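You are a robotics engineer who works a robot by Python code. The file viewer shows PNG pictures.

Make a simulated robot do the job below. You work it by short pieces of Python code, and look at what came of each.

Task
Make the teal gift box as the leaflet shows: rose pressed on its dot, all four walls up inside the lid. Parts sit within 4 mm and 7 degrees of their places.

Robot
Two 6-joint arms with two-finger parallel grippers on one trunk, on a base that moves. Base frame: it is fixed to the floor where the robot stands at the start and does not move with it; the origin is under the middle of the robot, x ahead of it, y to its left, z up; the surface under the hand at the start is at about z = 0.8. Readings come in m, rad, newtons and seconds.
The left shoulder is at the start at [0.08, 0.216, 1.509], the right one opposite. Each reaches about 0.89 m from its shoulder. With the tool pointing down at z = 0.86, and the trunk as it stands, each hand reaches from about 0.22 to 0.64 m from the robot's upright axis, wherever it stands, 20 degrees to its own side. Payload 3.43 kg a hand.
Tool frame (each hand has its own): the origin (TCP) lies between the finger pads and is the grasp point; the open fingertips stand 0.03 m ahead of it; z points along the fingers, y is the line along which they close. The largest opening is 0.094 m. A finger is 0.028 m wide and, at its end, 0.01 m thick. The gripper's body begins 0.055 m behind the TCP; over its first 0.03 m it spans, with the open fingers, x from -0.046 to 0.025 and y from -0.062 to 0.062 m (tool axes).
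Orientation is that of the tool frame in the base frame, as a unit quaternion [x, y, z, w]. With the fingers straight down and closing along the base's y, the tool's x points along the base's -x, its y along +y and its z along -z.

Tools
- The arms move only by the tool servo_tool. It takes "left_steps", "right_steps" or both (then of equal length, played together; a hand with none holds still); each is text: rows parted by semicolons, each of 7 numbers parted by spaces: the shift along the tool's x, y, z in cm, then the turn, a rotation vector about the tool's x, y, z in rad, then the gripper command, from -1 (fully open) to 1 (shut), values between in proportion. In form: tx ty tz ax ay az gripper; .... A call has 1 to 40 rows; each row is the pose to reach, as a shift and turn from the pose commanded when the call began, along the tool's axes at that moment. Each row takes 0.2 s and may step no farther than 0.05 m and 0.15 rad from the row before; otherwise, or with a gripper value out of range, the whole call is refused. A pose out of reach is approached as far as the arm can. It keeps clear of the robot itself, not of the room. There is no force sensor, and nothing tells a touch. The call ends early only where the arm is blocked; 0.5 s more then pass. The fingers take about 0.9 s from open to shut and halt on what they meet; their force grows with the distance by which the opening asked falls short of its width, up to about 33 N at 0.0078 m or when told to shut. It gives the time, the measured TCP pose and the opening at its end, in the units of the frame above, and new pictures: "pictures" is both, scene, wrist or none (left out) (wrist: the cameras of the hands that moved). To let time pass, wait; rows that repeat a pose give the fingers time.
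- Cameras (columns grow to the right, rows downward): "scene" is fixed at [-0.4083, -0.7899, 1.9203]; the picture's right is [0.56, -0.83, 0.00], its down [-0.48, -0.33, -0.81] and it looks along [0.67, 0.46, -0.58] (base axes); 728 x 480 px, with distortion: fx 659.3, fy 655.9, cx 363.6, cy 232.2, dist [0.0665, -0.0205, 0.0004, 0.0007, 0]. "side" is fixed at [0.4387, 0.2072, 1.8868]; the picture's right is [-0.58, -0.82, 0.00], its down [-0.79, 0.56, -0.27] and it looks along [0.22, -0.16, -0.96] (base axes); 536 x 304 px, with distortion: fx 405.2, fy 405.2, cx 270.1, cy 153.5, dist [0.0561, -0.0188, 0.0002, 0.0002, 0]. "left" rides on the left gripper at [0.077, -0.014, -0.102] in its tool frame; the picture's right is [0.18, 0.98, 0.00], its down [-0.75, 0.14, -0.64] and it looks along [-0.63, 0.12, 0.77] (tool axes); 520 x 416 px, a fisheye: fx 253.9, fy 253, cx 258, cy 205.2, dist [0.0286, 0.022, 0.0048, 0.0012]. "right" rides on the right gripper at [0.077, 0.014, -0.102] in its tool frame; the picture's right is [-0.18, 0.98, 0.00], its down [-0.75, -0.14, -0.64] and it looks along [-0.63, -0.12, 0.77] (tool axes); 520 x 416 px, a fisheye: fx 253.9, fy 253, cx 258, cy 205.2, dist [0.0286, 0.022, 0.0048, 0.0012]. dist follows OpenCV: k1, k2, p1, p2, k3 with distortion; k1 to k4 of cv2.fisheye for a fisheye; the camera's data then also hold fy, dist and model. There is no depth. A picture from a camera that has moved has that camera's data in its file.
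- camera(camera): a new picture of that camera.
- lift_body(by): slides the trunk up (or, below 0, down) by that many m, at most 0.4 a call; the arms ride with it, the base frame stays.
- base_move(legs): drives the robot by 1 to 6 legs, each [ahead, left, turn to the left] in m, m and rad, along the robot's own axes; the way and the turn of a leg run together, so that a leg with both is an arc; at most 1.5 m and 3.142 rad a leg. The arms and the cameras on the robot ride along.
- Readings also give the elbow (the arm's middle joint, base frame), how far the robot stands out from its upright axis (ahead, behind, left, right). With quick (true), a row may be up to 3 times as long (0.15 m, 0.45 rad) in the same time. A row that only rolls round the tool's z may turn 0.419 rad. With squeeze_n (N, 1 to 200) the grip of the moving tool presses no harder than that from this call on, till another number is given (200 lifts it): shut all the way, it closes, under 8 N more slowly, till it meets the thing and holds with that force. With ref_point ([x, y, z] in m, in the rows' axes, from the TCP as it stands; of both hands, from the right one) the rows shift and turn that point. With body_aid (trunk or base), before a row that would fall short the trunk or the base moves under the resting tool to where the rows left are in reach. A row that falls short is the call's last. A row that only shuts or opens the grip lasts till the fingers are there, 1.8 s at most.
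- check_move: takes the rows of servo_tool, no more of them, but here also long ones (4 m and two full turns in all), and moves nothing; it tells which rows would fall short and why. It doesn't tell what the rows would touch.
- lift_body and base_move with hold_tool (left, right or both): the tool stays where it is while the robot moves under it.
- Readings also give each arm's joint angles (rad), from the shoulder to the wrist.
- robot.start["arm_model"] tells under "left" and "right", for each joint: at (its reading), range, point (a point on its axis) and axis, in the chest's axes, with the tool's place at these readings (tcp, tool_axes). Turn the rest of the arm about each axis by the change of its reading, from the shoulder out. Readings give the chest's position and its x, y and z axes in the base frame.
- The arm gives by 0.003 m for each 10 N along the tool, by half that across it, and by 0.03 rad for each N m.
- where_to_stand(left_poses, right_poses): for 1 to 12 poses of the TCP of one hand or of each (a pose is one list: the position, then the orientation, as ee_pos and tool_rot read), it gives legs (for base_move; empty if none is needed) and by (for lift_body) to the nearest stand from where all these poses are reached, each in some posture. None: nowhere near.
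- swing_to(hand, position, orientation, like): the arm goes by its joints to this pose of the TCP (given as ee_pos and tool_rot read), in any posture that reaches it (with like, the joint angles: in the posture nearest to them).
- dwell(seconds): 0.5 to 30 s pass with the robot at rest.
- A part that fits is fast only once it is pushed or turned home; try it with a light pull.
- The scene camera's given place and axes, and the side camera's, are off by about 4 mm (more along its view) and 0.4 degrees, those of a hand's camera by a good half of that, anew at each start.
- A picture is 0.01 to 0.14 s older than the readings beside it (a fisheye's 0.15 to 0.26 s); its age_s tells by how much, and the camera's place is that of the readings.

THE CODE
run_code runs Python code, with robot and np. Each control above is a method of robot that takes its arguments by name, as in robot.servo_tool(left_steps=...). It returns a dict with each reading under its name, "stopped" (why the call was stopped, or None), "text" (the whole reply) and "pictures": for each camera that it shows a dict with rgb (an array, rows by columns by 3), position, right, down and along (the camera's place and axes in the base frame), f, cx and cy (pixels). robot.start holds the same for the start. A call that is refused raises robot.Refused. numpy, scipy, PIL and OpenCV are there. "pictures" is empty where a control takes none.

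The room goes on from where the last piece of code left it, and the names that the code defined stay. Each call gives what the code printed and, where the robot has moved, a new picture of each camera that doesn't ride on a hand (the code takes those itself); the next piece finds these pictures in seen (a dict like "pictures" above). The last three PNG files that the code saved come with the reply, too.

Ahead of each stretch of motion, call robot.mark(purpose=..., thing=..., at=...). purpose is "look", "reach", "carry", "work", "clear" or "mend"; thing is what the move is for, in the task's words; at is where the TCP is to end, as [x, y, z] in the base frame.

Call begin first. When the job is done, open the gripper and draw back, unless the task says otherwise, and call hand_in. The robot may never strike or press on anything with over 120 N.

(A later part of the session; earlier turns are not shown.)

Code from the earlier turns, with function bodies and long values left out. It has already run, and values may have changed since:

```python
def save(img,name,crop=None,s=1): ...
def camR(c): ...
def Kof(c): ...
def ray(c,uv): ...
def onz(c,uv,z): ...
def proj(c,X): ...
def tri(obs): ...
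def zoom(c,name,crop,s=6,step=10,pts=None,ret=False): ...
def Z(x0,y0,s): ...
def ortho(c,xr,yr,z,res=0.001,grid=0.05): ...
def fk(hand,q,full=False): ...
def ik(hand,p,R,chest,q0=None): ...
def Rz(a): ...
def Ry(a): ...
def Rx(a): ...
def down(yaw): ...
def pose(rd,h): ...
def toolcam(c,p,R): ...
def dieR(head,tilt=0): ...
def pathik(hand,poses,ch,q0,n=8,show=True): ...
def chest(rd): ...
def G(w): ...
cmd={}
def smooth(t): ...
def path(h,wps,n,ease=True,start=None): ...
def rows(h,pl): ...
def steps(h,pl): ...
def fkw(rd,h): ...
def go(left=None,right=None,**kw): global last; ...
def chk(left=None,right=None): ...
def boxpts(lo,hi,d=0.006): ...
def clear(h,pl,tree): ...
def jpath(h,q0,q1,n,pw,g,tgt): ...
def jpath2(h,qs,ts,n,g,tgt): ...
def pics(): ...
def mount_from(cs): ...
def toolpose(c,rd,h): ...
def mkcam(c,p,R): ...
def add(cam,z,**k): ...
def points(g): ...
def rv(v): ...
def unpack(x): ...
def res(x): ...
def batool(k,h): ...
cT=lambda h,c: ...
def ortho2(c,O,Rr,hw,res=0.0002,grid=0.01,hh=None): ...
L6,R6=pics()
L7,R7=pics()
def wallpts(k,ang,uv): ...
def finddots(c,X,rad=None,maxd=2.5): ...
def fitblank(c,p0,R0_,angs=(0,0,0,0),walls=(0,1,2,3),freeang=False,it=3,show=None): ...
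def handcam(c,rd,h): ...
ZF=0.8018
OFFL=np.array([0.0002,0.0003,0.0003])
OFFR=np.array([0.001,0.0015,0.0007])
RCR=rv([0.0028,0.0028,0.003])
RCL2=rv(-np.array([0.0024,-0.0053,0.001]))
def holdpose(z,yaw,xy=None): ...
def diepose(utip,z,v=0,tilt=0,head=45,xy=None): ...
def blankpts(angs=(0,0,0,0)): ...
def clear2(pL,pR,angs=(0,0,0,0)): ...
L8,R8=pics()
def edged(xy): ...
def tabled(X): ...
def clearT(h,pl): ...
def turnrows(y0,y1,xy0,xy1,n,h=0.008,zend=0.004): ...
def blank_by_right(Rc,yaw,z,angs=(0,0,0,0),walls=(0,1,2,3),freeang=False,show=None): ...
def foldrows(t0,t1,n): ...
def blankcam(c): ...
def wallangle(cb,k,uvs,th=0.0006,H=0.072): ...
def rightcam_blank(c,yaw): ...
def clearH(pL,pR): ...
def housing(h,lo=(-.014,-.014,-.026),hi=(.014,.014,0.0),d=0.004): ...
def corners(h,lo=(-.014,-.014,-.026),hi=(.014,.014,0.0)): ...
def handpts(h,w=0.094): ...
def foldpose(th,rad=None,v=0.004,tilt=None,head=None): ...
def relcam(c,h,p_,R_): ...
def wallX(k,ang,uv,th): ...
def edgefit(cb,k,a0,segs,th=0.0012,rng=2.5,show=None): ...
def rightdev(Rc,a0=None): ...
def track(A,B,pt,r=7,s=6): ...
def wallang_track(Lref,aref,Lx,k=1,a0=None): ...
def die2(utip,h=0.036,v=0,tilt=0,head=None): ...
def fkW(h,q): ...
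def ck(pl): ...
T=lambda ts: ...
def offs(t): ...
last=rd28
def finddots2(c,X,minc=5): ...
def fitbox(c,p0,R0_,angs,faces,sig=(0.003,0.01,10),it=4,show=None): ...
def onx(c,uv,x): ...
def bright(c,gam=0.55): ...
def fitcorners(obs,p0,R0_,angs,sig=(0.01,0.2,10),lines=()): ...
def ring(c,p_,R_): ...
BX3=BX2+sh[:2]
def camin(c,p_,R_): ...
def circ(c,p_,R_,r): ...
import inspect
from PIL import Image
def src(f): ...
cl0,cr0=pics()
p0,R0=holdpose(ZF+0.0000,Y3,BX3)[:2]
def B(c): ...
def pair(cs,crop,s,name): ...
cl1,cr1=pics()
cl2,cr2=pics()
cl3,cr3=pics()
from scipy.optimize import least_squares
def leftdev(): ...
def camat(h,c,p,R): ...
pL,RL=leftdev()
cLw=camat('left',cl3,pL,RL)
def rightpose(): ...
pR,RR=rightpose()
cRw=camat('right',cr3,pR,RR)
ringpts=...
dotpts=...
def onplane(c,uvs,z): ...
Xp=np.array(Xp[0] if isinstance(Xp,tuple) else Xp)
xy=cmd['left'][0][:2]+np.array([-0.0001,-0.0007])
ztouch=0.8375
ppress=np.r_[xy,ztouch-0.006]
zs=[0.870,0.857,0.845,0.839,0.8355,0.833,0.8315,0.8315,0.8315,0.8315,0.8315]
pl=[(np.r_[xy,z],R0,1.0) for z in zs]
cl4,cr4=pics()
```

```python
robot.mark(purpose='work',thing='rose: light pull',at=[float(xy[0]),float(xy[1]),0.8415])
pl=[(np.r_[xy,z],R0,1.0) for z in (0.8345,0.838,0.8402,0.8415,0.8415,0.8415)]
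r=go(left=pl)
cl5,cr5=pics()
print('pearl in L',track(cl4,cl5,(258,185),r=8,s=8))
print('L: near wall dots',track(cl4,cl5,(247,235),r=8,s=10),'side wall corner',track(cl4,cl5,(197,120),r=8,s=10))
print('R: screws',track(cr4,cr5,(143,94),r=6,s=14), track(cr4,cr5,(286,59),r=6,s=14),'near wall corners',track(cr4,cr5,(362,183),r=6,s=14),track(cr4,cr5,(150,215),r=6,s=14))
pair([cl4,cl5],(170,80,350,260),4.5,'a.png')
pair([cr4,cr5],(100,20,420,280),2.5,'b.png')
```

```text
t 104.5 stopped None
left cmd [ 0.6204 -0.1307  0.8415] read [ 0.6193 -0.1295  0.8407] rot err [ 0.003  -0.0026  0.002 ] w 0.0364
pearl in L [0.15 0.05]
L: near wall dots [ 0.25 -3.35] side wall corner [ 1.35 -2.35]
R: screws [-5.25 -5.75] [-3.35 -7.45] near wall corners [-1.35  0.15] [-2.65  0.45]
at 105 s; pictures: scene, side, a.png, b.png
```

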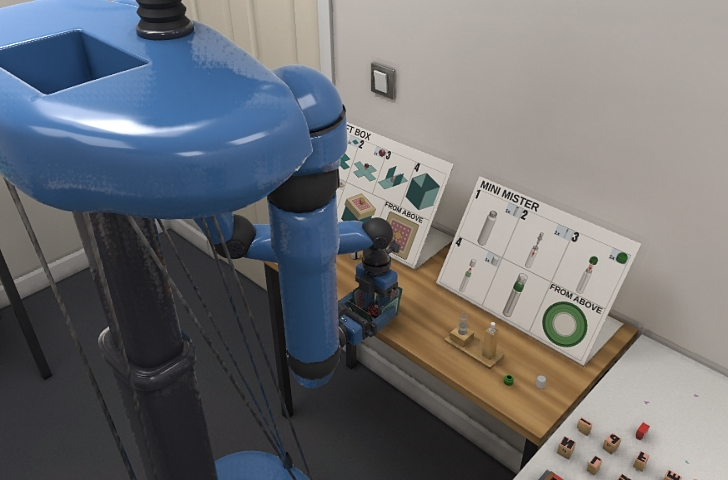

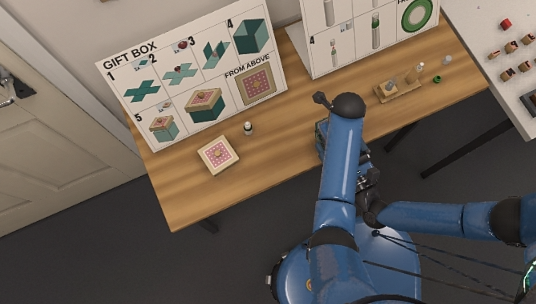

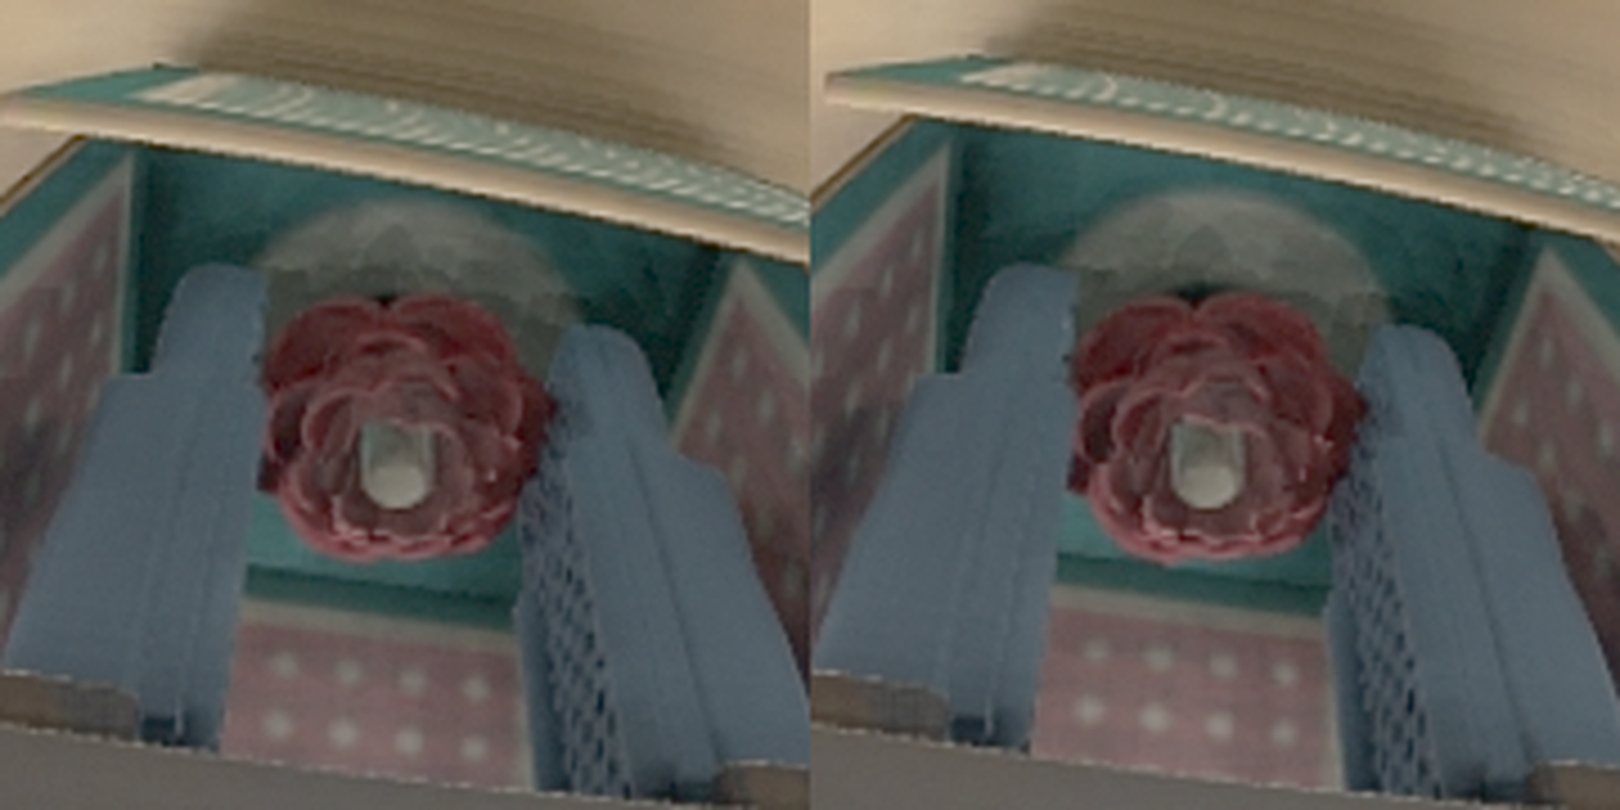

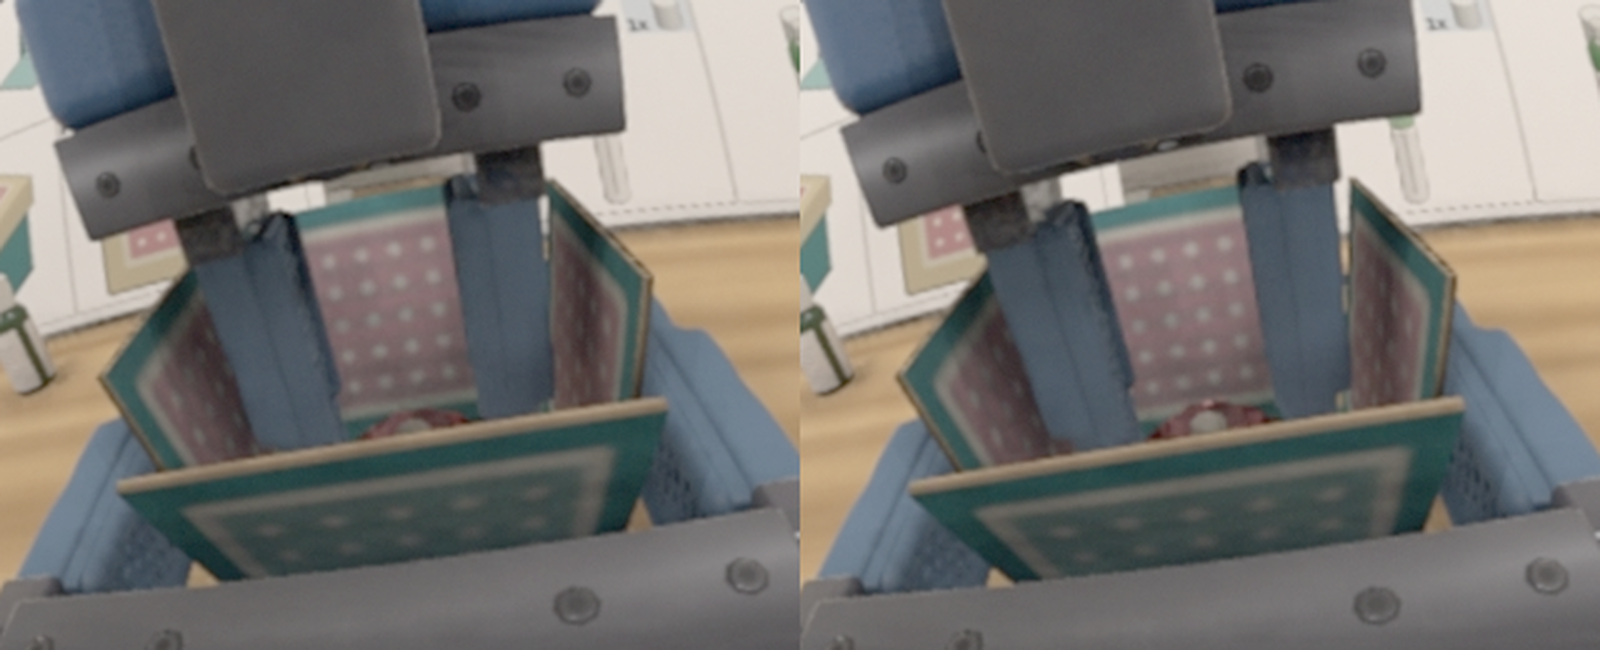

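```python
np.set_printoptions(precision=2,suppress=True)
CR=[cr0,cr1,cr2,cr3,cr4,cr5]; CL=[cl0,cl1,cl2,cl3,cl4,cl5]
featR={'bottle':(110,158),'rack':(410,130),'leaf':(365,55),'nearL':(146,215),'nearR':(362,181),'sideL':(142,171),'sideRn':(361,130),'sideRf':(322,93),'fardots':(256,125),'neardots':(270,228)}
for k,pt in featR.items():
    print(k.ljust(8),[tuple(np.round(track(cr3,c,pt,r=6,s=8),2)) for c in CR].__repr__().replace('np.float64','').replace('(','').replace('))',' |').replace(')',''))
featL={'pearl':(258,185),'neardots':(255,235),'sideLcorner':(197,120),'sideRcorner':(334,142),'ring':(258,126)}
for k,pt in featL.items():
    print(k.ljust(12),[tuple(np.round(track(cl2,c,pt,r=7,s=8),2)) for c in (cl0,cl1,cl2,cl4,cl5)].__repr__().replace('np.float64','').replace('(','').replace('))',' |').replace(')',''))
np.set_printoptions(precision=4,suppress=True)
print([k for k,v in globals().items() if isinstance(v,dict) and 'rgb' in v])
```

```text
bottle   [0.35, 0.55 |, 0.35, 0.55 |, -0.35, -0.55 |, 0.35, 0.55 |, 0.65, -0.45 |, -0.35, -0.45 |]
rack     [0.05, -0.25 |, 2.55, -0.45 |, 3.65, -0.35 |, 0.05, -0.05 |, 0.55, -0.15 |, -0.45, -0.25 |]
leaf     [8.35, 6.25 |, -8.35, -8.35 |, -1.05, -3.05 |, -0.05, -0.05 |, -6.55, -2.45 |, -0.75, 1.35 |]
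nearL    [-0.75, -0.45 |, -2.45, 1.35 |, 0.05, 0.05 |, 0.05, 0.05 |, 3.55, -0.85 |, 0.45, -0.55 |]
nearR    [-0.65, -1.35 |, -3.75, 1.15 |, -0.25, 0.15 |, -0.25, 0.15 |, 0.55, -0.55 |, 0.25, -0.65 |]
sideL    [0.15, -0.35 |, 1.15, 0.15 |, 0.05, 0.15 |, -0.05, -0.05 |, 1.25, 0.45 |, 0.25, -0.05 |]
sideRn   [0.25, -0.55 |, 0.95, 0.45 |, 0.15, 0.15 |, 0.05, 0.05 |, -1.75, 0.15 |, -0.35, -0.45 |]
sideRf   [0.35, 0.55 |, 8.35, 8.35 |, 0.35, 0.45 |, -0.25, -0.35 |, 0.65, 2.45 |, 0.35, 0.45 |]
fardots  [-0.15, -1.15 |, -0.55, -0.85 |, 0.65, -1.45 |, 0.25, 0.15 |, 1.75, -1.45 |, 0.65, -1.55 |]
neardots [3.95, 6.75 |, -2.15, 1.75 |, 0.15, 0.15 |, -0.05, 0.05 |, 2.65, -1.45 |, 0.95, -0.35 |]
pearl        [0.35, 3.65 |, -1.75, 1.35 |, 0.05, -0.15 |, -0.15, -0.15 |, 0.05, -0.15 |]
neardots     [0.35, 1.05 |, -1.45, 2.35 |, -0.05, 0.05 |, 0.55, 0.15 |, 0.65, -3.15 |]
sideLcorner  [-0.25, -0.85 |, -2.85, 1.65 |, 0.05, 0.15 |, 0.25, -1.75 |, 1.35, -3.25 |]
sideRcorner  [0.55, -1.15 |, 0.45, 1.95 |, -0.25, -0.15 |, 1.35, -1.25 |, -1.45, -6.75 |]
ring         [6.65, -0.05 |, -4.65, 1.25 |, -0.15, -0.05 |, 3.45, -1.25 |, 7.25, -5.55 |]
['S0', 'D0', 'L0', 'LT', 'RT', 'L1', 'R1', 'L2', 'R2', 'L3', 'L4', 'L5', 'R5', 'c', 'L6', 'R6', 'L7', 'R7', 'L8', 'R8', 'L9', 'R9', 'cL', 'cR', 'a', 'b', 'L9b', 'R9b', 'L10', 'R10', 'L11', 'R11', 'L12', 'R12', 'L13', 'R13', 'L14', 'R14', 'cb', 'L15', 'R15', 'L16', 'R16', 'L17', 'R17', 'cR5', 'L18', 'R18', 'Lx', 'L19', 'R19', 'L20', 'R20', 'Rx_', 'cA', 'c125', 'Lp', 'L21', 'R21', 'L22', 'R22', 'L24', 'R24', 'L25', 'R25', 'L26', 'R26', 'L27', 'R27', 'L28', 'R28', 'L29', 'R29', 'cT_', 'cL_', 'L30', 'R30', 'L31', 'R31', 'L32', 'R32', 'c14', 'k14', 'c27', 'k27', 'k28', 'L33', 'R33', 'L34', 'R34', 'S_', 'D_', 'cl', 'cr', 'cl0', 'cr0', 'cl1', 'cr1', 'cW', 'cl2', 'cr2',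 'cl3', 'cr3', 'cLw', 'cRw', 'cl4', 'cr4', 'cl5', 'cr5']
at 105 s; pictures: none, as the robot has not moved
```

```python
from PIL import ImageDraw
def sheet(names,name,cols=5,w=320):
    ims=[]
    for n in names:
        c=globals()[n]; im=Image.fromarray(B(c)).resize((w,int(w*0.8)),Image.LANCZOS); ImageDraw.Draw(im).text((3,3),n,fill=(255,255,0)); ims.append(np.array(im))
    while len(ims)%cols: ims.append(np.zeros_like(ims[0]))
    Image.fromarray(np.vstack([np.hstack(ims[i:i+cols]) for i in range(0,len(ims),cols)])).save(name)
ids=['6','7','8','9','9b','10','11','12','13','14','15','16','17','18','19','20','21','22','24','25','26','27','28','29','30','31','32','33','34']
sheet(['R'+i for i in ids],'a.png',cols=6,w=300)
sheet(['L'+i for i in ids],'b.png',cols=6,w=300)
```

```text
at 105 s; pictures: a.png, b.png
```

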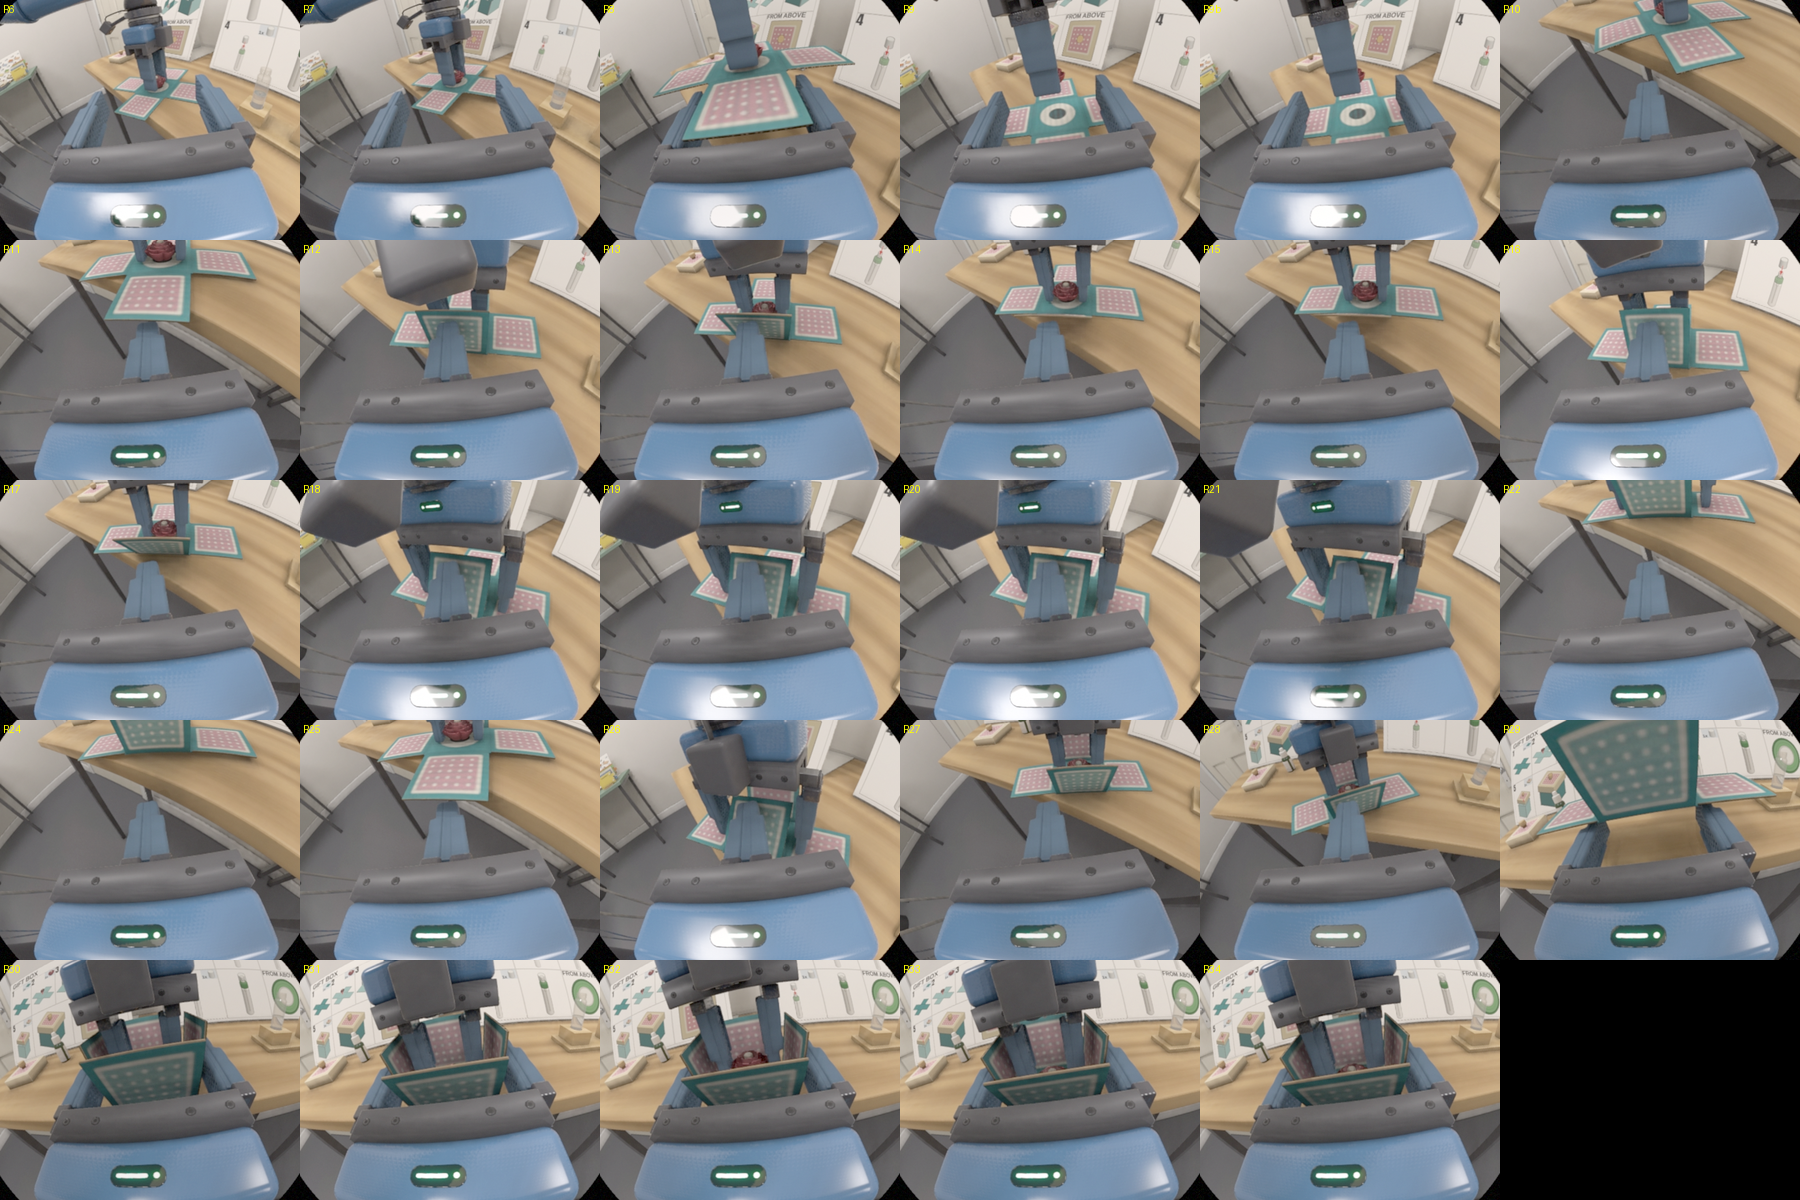

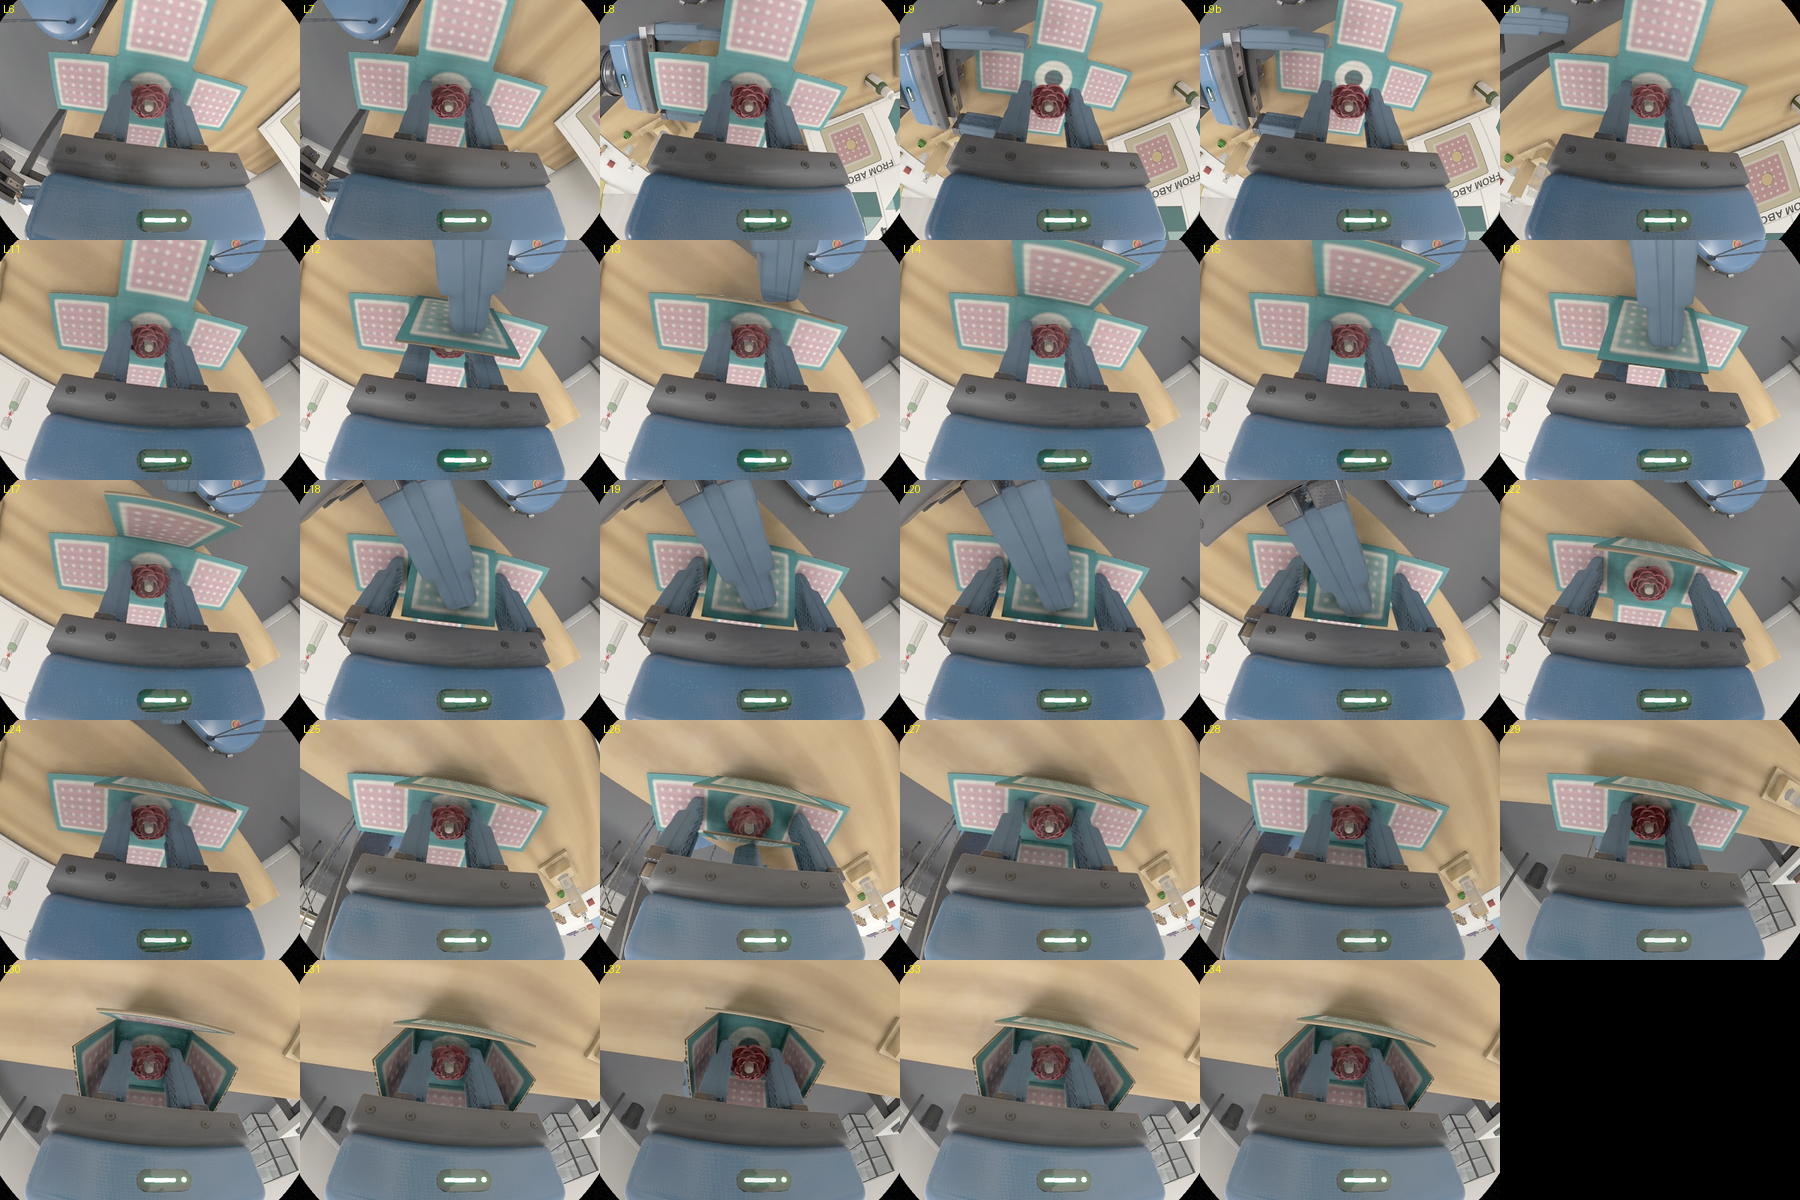

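```python
pair([L6,L7,L8],(60,0,460,260),1.5,'a.png')
for nm,pt in [('leftflap',(110,120)),('leftflap2',(112,165)),('rightflap',(375,165)),('rightflap2',(365,200)),('farflap',(270,30)),('ring',(258,130)),('pearl',(258,183))]:
    print(nm,track(L6,L7,pt,r=7,s=8),track(L6,L8,pt,r=7,s=8))
cT_=cT('left',L6)
for d in (0,0.001): print(proj(cT_,np.array([[0,-0.095,0.0338+d],[0,0.095,0.0338+d],[0.08,0,0.0338+d]])))
```

```text
leftflap [ 0.15 -0.05] [ 0.05 -0.25]
leftflap2 [0.25 0.15] [0.25 0.25]
rightflap [-0.05  0.15] [-0.25  0.25]
rightflap2 [-0.15  0.15] [-0.25  0.15]
farflap [-0.15  0.15] [0.15 0.25]
ring [-0.35 -0.15] [-0.35 -0.15]
pearl [0.15 0.15] [ 0.35 -0.05]
[[109.3651 143.8182]
 [388.5992 187.2945]
 [286.4622  25.8215]]
[[110.0673 143.1128]
 [388.0596 186.4698]
 [286.2452  25.8202]]
at 105 s; pictures: a.png
```

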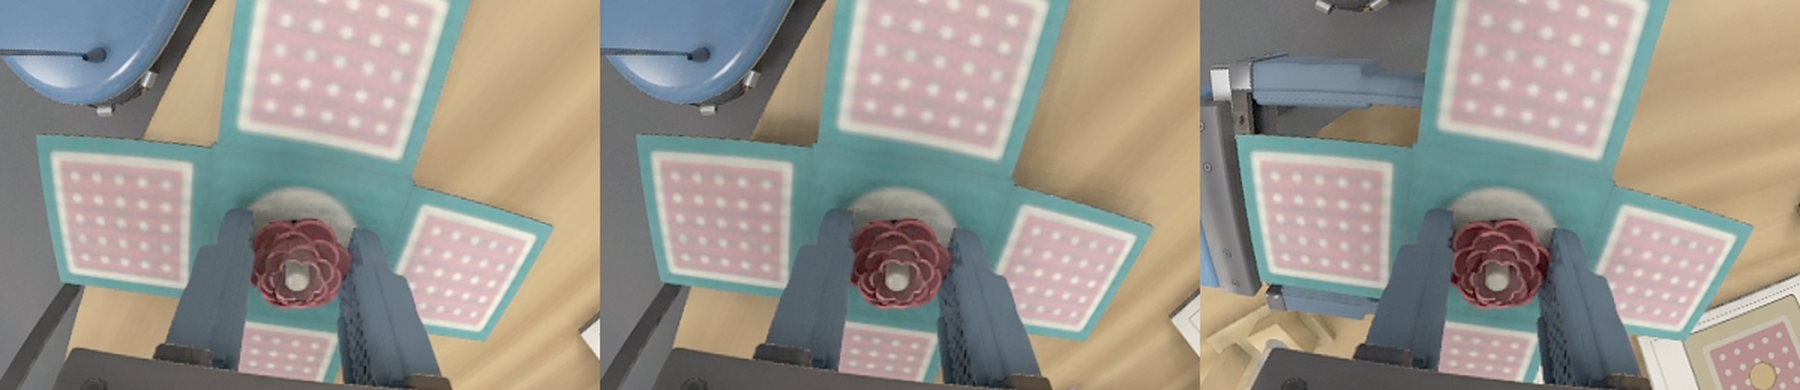

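```python
xy=np.array([0.6205,-0.1301])
robot.mark(purpose='work',thing='rose pressed on its dot',at=[float(xy[0]),float(xy[1]),0.827])
zs=[0.850,0.866,0.877,0.877,0.868,0.854,0.844,0.839,0.8355,0.832,0.829,0.827]+[0.827]*9
pl=[(np.r_[xy,z],R0,1.0) for z in zs]
r=go(left=pl,squeeze_n=200)
cl6,cr6=pics()
print('pearl in L',track(cl5,cl6,(258,185),r=8,s=8))
print('screws vs regrip',track(cr2,cr6,(141,92),r=6,s=14), track(cr2,cr6,(283,57),r=6,s=14),'nearL',track(cr3,cr6,(146,215),r=6,s=8),'nearR',track(cr3,cr6,(362,181),r=6,s=8))
print('L neardots',track(cl2,cl6,(255,235),r=7,s=8))
pair([cl4,cl6],(170,80,350,260),4.5,'a.png')
pair([cr4,cr6],(100,20,420,280),2.5,'b.png')
```

```text
t 108.8 stopped None
left cmd [ 0.6205 -0.1301  0.827 ] read [ 0.618  -0.1313  0.8364] rot err [ 0.0048 -0.0048  0.002 ] w 0.0364
pearl in L [-0.05  0.05]
screws vs regrip [3.25 2.55] [1.95 3.75] nearL [ 5.55 -1.65] nearR [ 0.65 -1.35]
L neardots [ 1.05 -0.15]
at 109 s; pictures: scene, side, a.png, b.png
```

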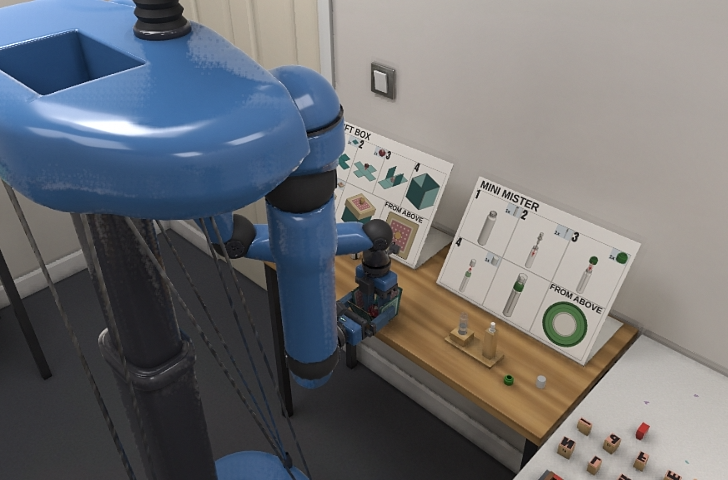

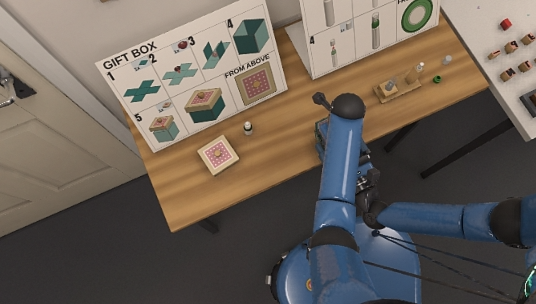

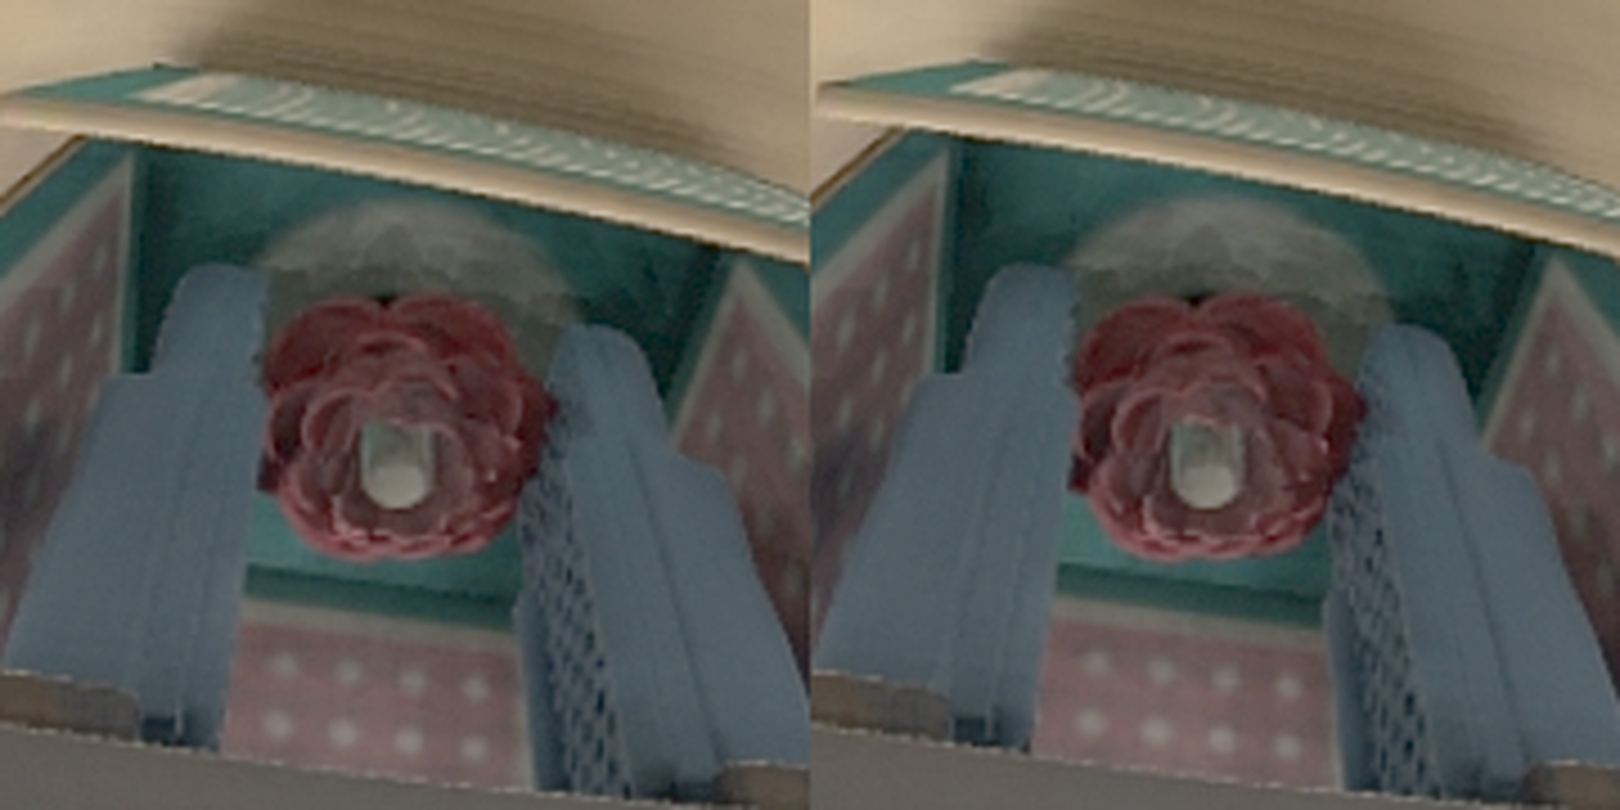

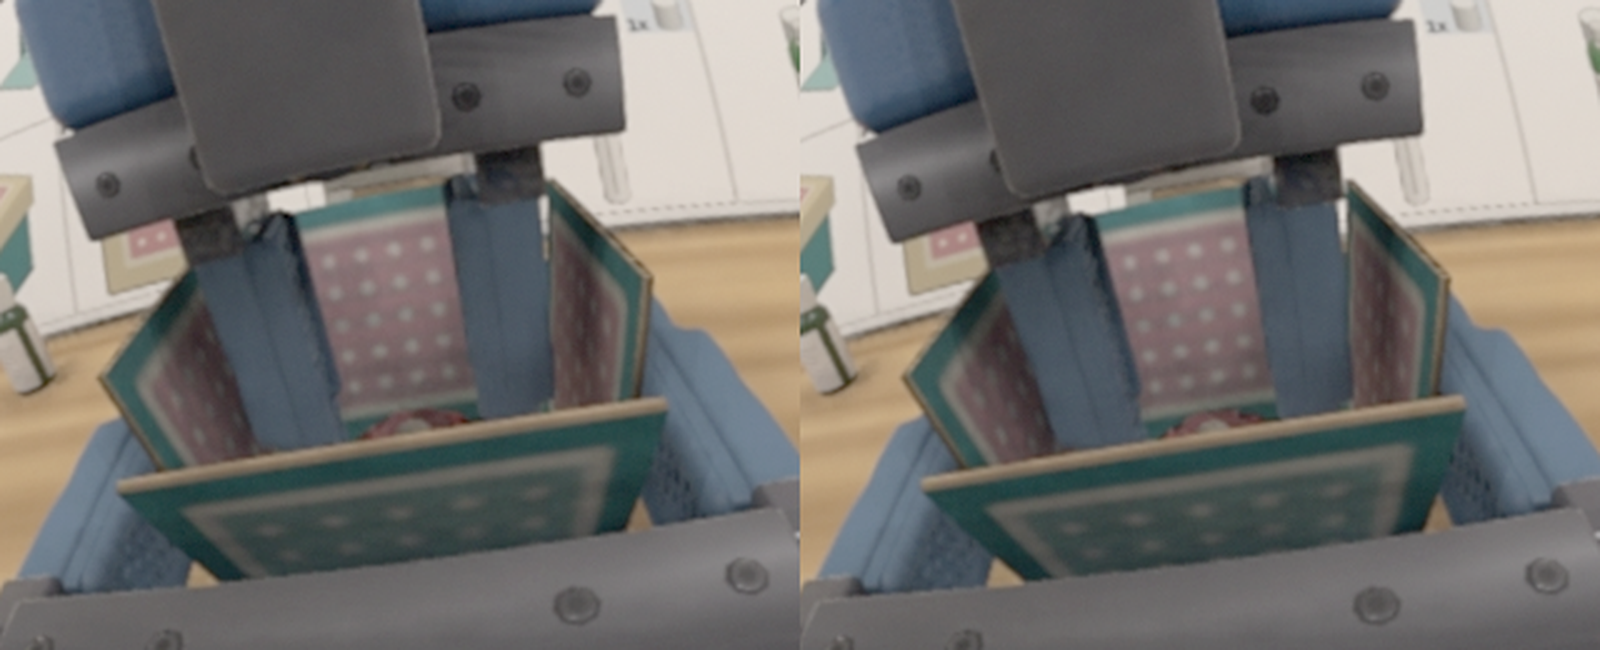

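```python
robot.mark(purpose='work',thing='rose: light pull',at=[float(xy[0]),float(xy[1]),0.839])
r=go(left=[(np.r_[xy,z],R0,1.0) for z in (0.8295,0.8325,0.8345,0.835,0.835)])
cl7,cr7=pics()
r=go(left=[(np.r_[xy,0.835],R0,1.0)]*3,squeeze_n=1)
cl8,cr8=pics()
def rep(clA,crA,clB,crB):
    print(' L pearl',track(clA,clB,(258,185),r=8,s=8),'L neardots',track(clA,clB,(255,235),r=7,s=8),'L fingerR',track(clA,clB,(322,183),r=7,s=6))
    print(' R screws',track(crA,crB,(142,94),r=6,s=14), track(crA,crB,(284,59),r=6,s=14),'nearL',track(crA,crB,(148,215),r=6,s=8),'nearR',track(crA,crB,(362,181),r=6,s=8),'far',track(crA,crB,(256,125),r=8,s=6))
rep(cl6,cr6,cl7,cr7); rep(cl7,cr7,cl8,cr8)
pair([cl7,cl8],(170,80,350,260),4.5,'a.png')
```

```text
t 109.9 stopped None
left cmd [ 0.6205 -0.1301  0.835 ] read [ 0.6183 -0.1315  0.8365] rot err [ 0.003  -0.0026  0.002 ] w 0.0364
t 111.0 stopped None
left cmd [ 0.6205 -0.1301  0.835 ] read [ 0.6184 -0.1315  0.8362] rot err [ 0.0026 -0.0066  0.002 ] w 0.0376
 L pearl [0.05 0.05] L neardots [-0.05 -0.05] L fingerR [0.15 0.05]
 R screws [-2.45  0.15] [-1.45 -1.05] nearL [-1.85  1.05] nearR [-0.35  0.75] far [-0.65 -0.25]
 L pearl [0.05 0.05] L neardots [-0.05  0.15] L fingerR [ 0.15 -0.25]
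 R screws [ 0.35 -0.05] [0.65 0.25] nearL [ 0.35 -0.25] nearR [ 0.55 -0.15] far [ 0.35 -0.15]
at 111 s; pictures: scene, side, a.png
```

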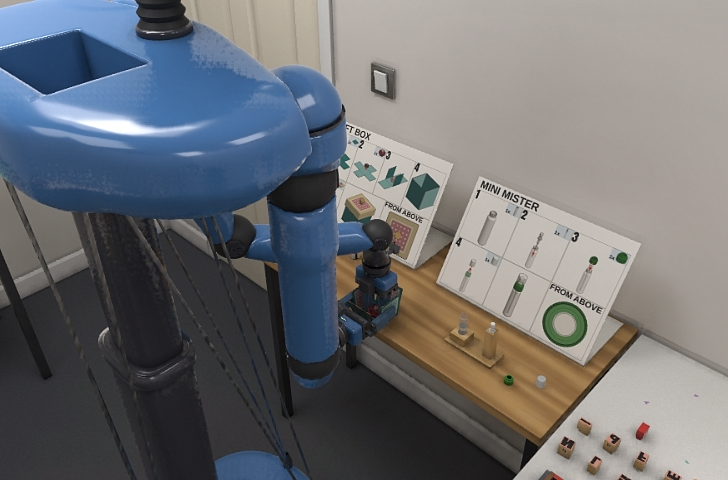

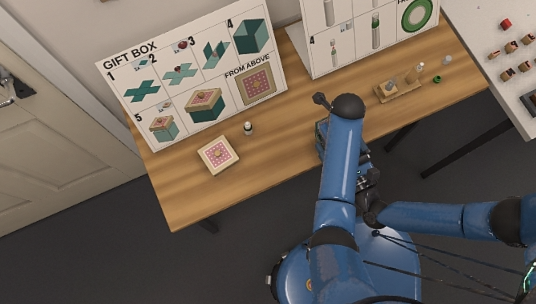

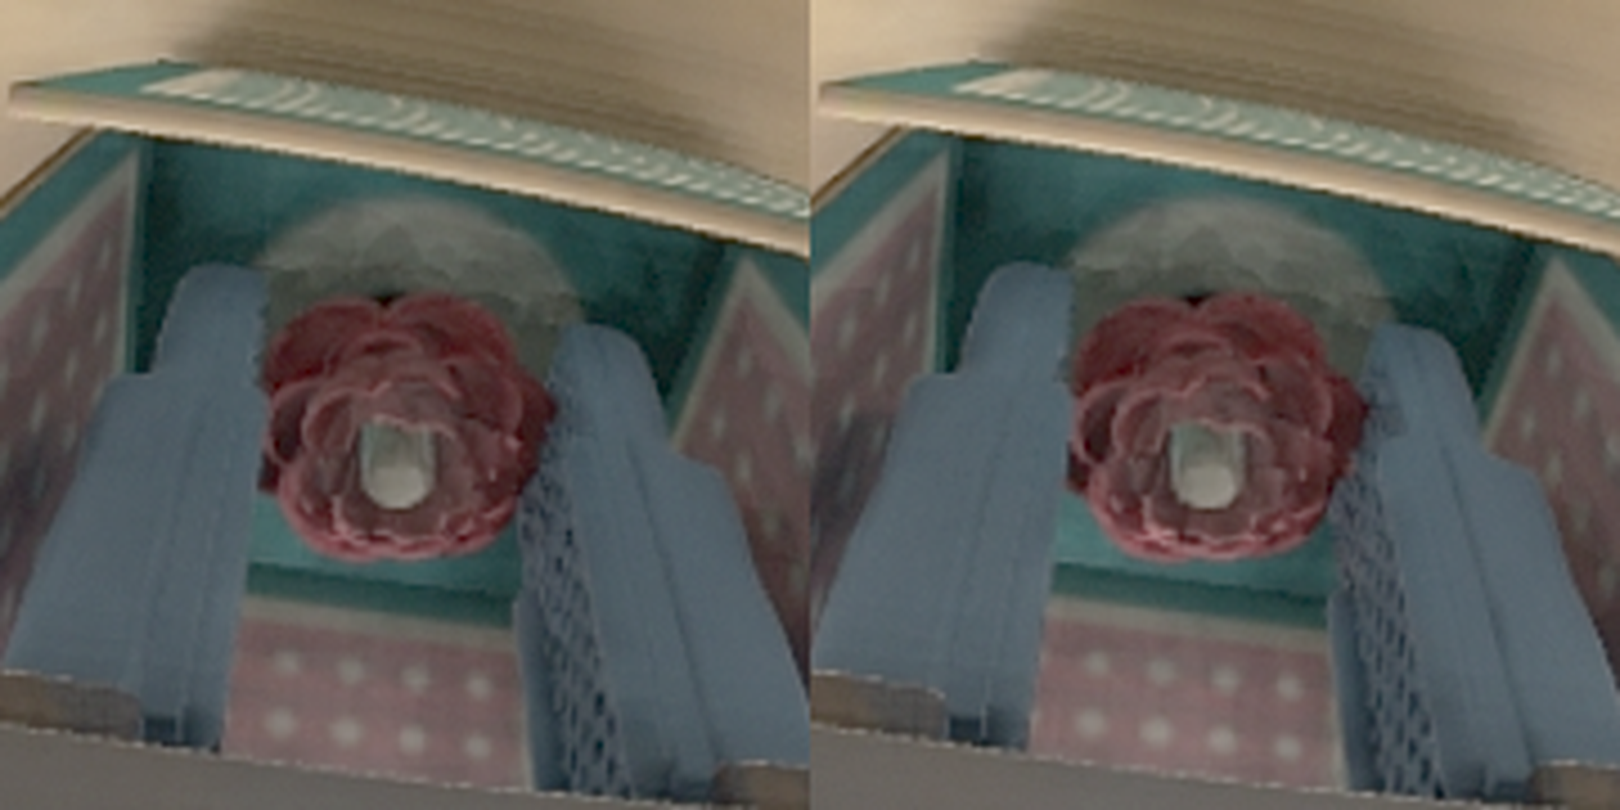

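```python
r=go(left=[(np.r_[xy,z],R0,1.0) for z in (0.8365,0.8377,0.839,0.840,0.840,0.840)])
cl9,cr9=pics()
rep(cl8,cr8,cl9,cr9)
pair([cl8,cl9],(170,80,350,260),4.5,'a.png')
pair([cr8,cr9],(100,20,420,280),2.5,'b.png')
```

```text
t 112.3 stopped None
left cmd [ 0.6205 -0.1301  0.84  ] read [ 0.6199 -0.1306  0.8395] rot err [ 0.0026 -0.0066  0.002 ] w 0.0372
 L pearl [-0.15  0.45] L neardots [-0.15 -3.55] L fingerR [-0.85 -0.75]
 R screws [-3.55 -5.35] [-1.35 -6.55] nearL [-0.85  0.15] nearR [-0.35 -0.05] far [-0.35 -0.45]
at 112 s; pictures: scene, side, a.png, b.png
```

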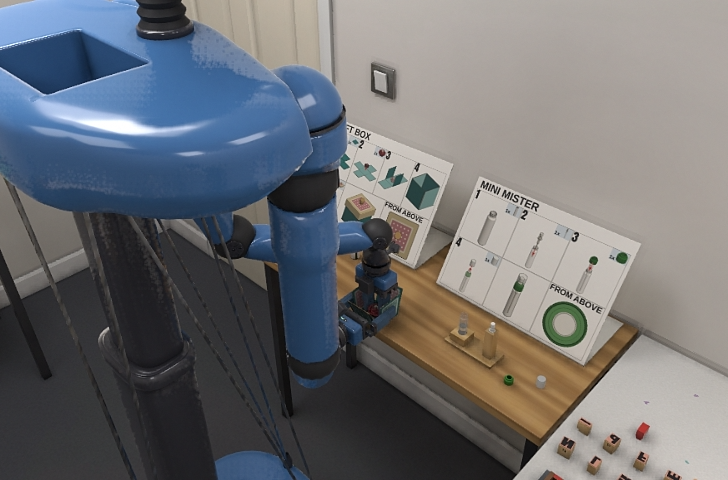

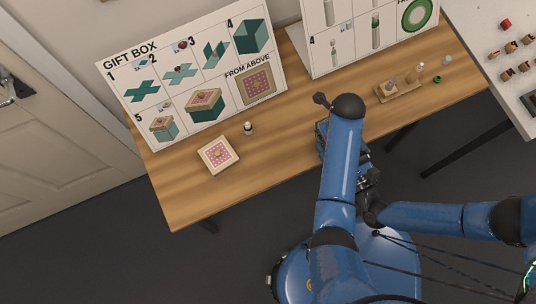

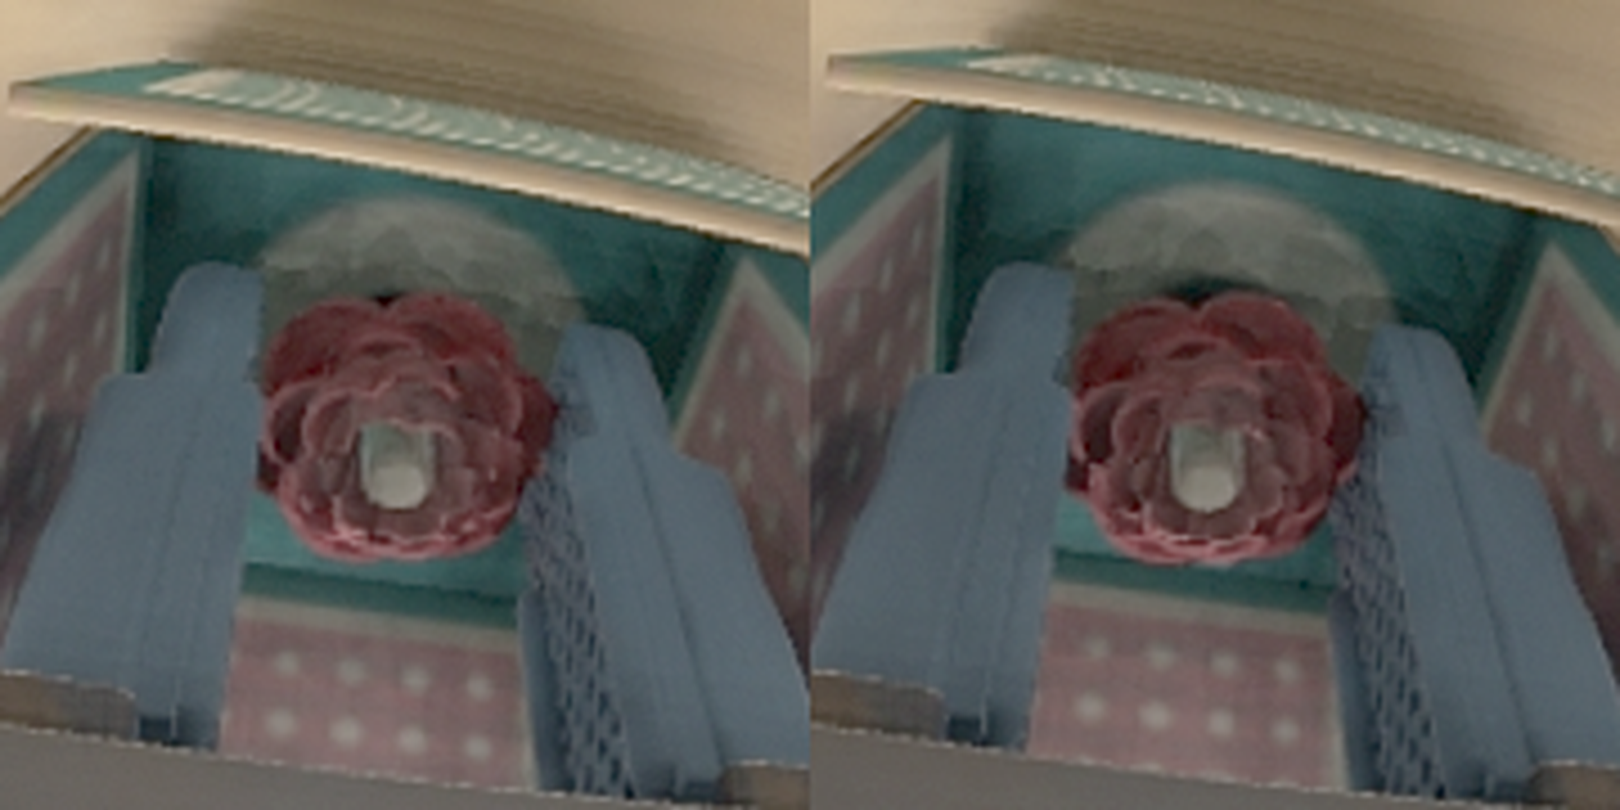

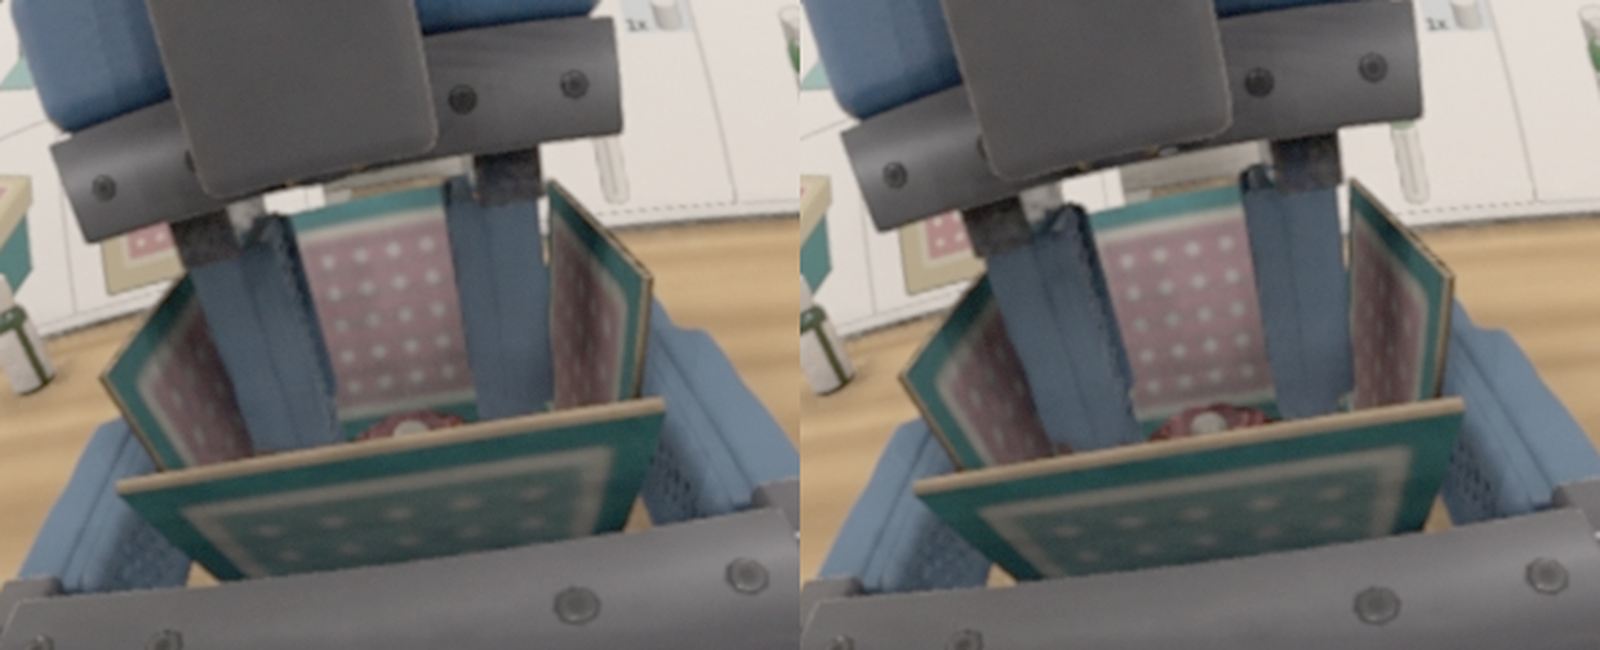

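```python
xy=np.array([0.6210,-0.1303])
robot.mark(purpose='mend',thing='rose pressed on its dot',at=[float(xy[0]),float(xy[1]),0.8335])
zs=[0.843,0.856,0.871,0.878,0.878]
r=go(left=[(np.r_[xy,z],R0,1.0) for z in zs],squeeze_n=20)
cl10,cr10=pics()
print('pearl',track(cl3,cl10,(258,185),r=8,s=8),'dot',track(cl3,cl10,(258,124),r=12,s=8),'pearl R',track(cr3,cr10,(250,135),r=10,s=8))
pair([cl3,cl10],(170,80,350,260),4.5,'a.png')
pair([cr3,cr10],(180,90,340,220),5,'b.png')
```

```text
t 113.5 stopped None
left cmd [ 0.621  -0.1303  0.878 ] read [ 0.6194 -0.1315  0.8769] rot err [ 0.0026 -0.0066  0.002 ] w 0.0367
pearl [-0.05  0.55] dot [-0.25 -1.55] pearl R [ 1.55 -1.45]
at 114 s; pictures: scene, side, a.png, b.png
```

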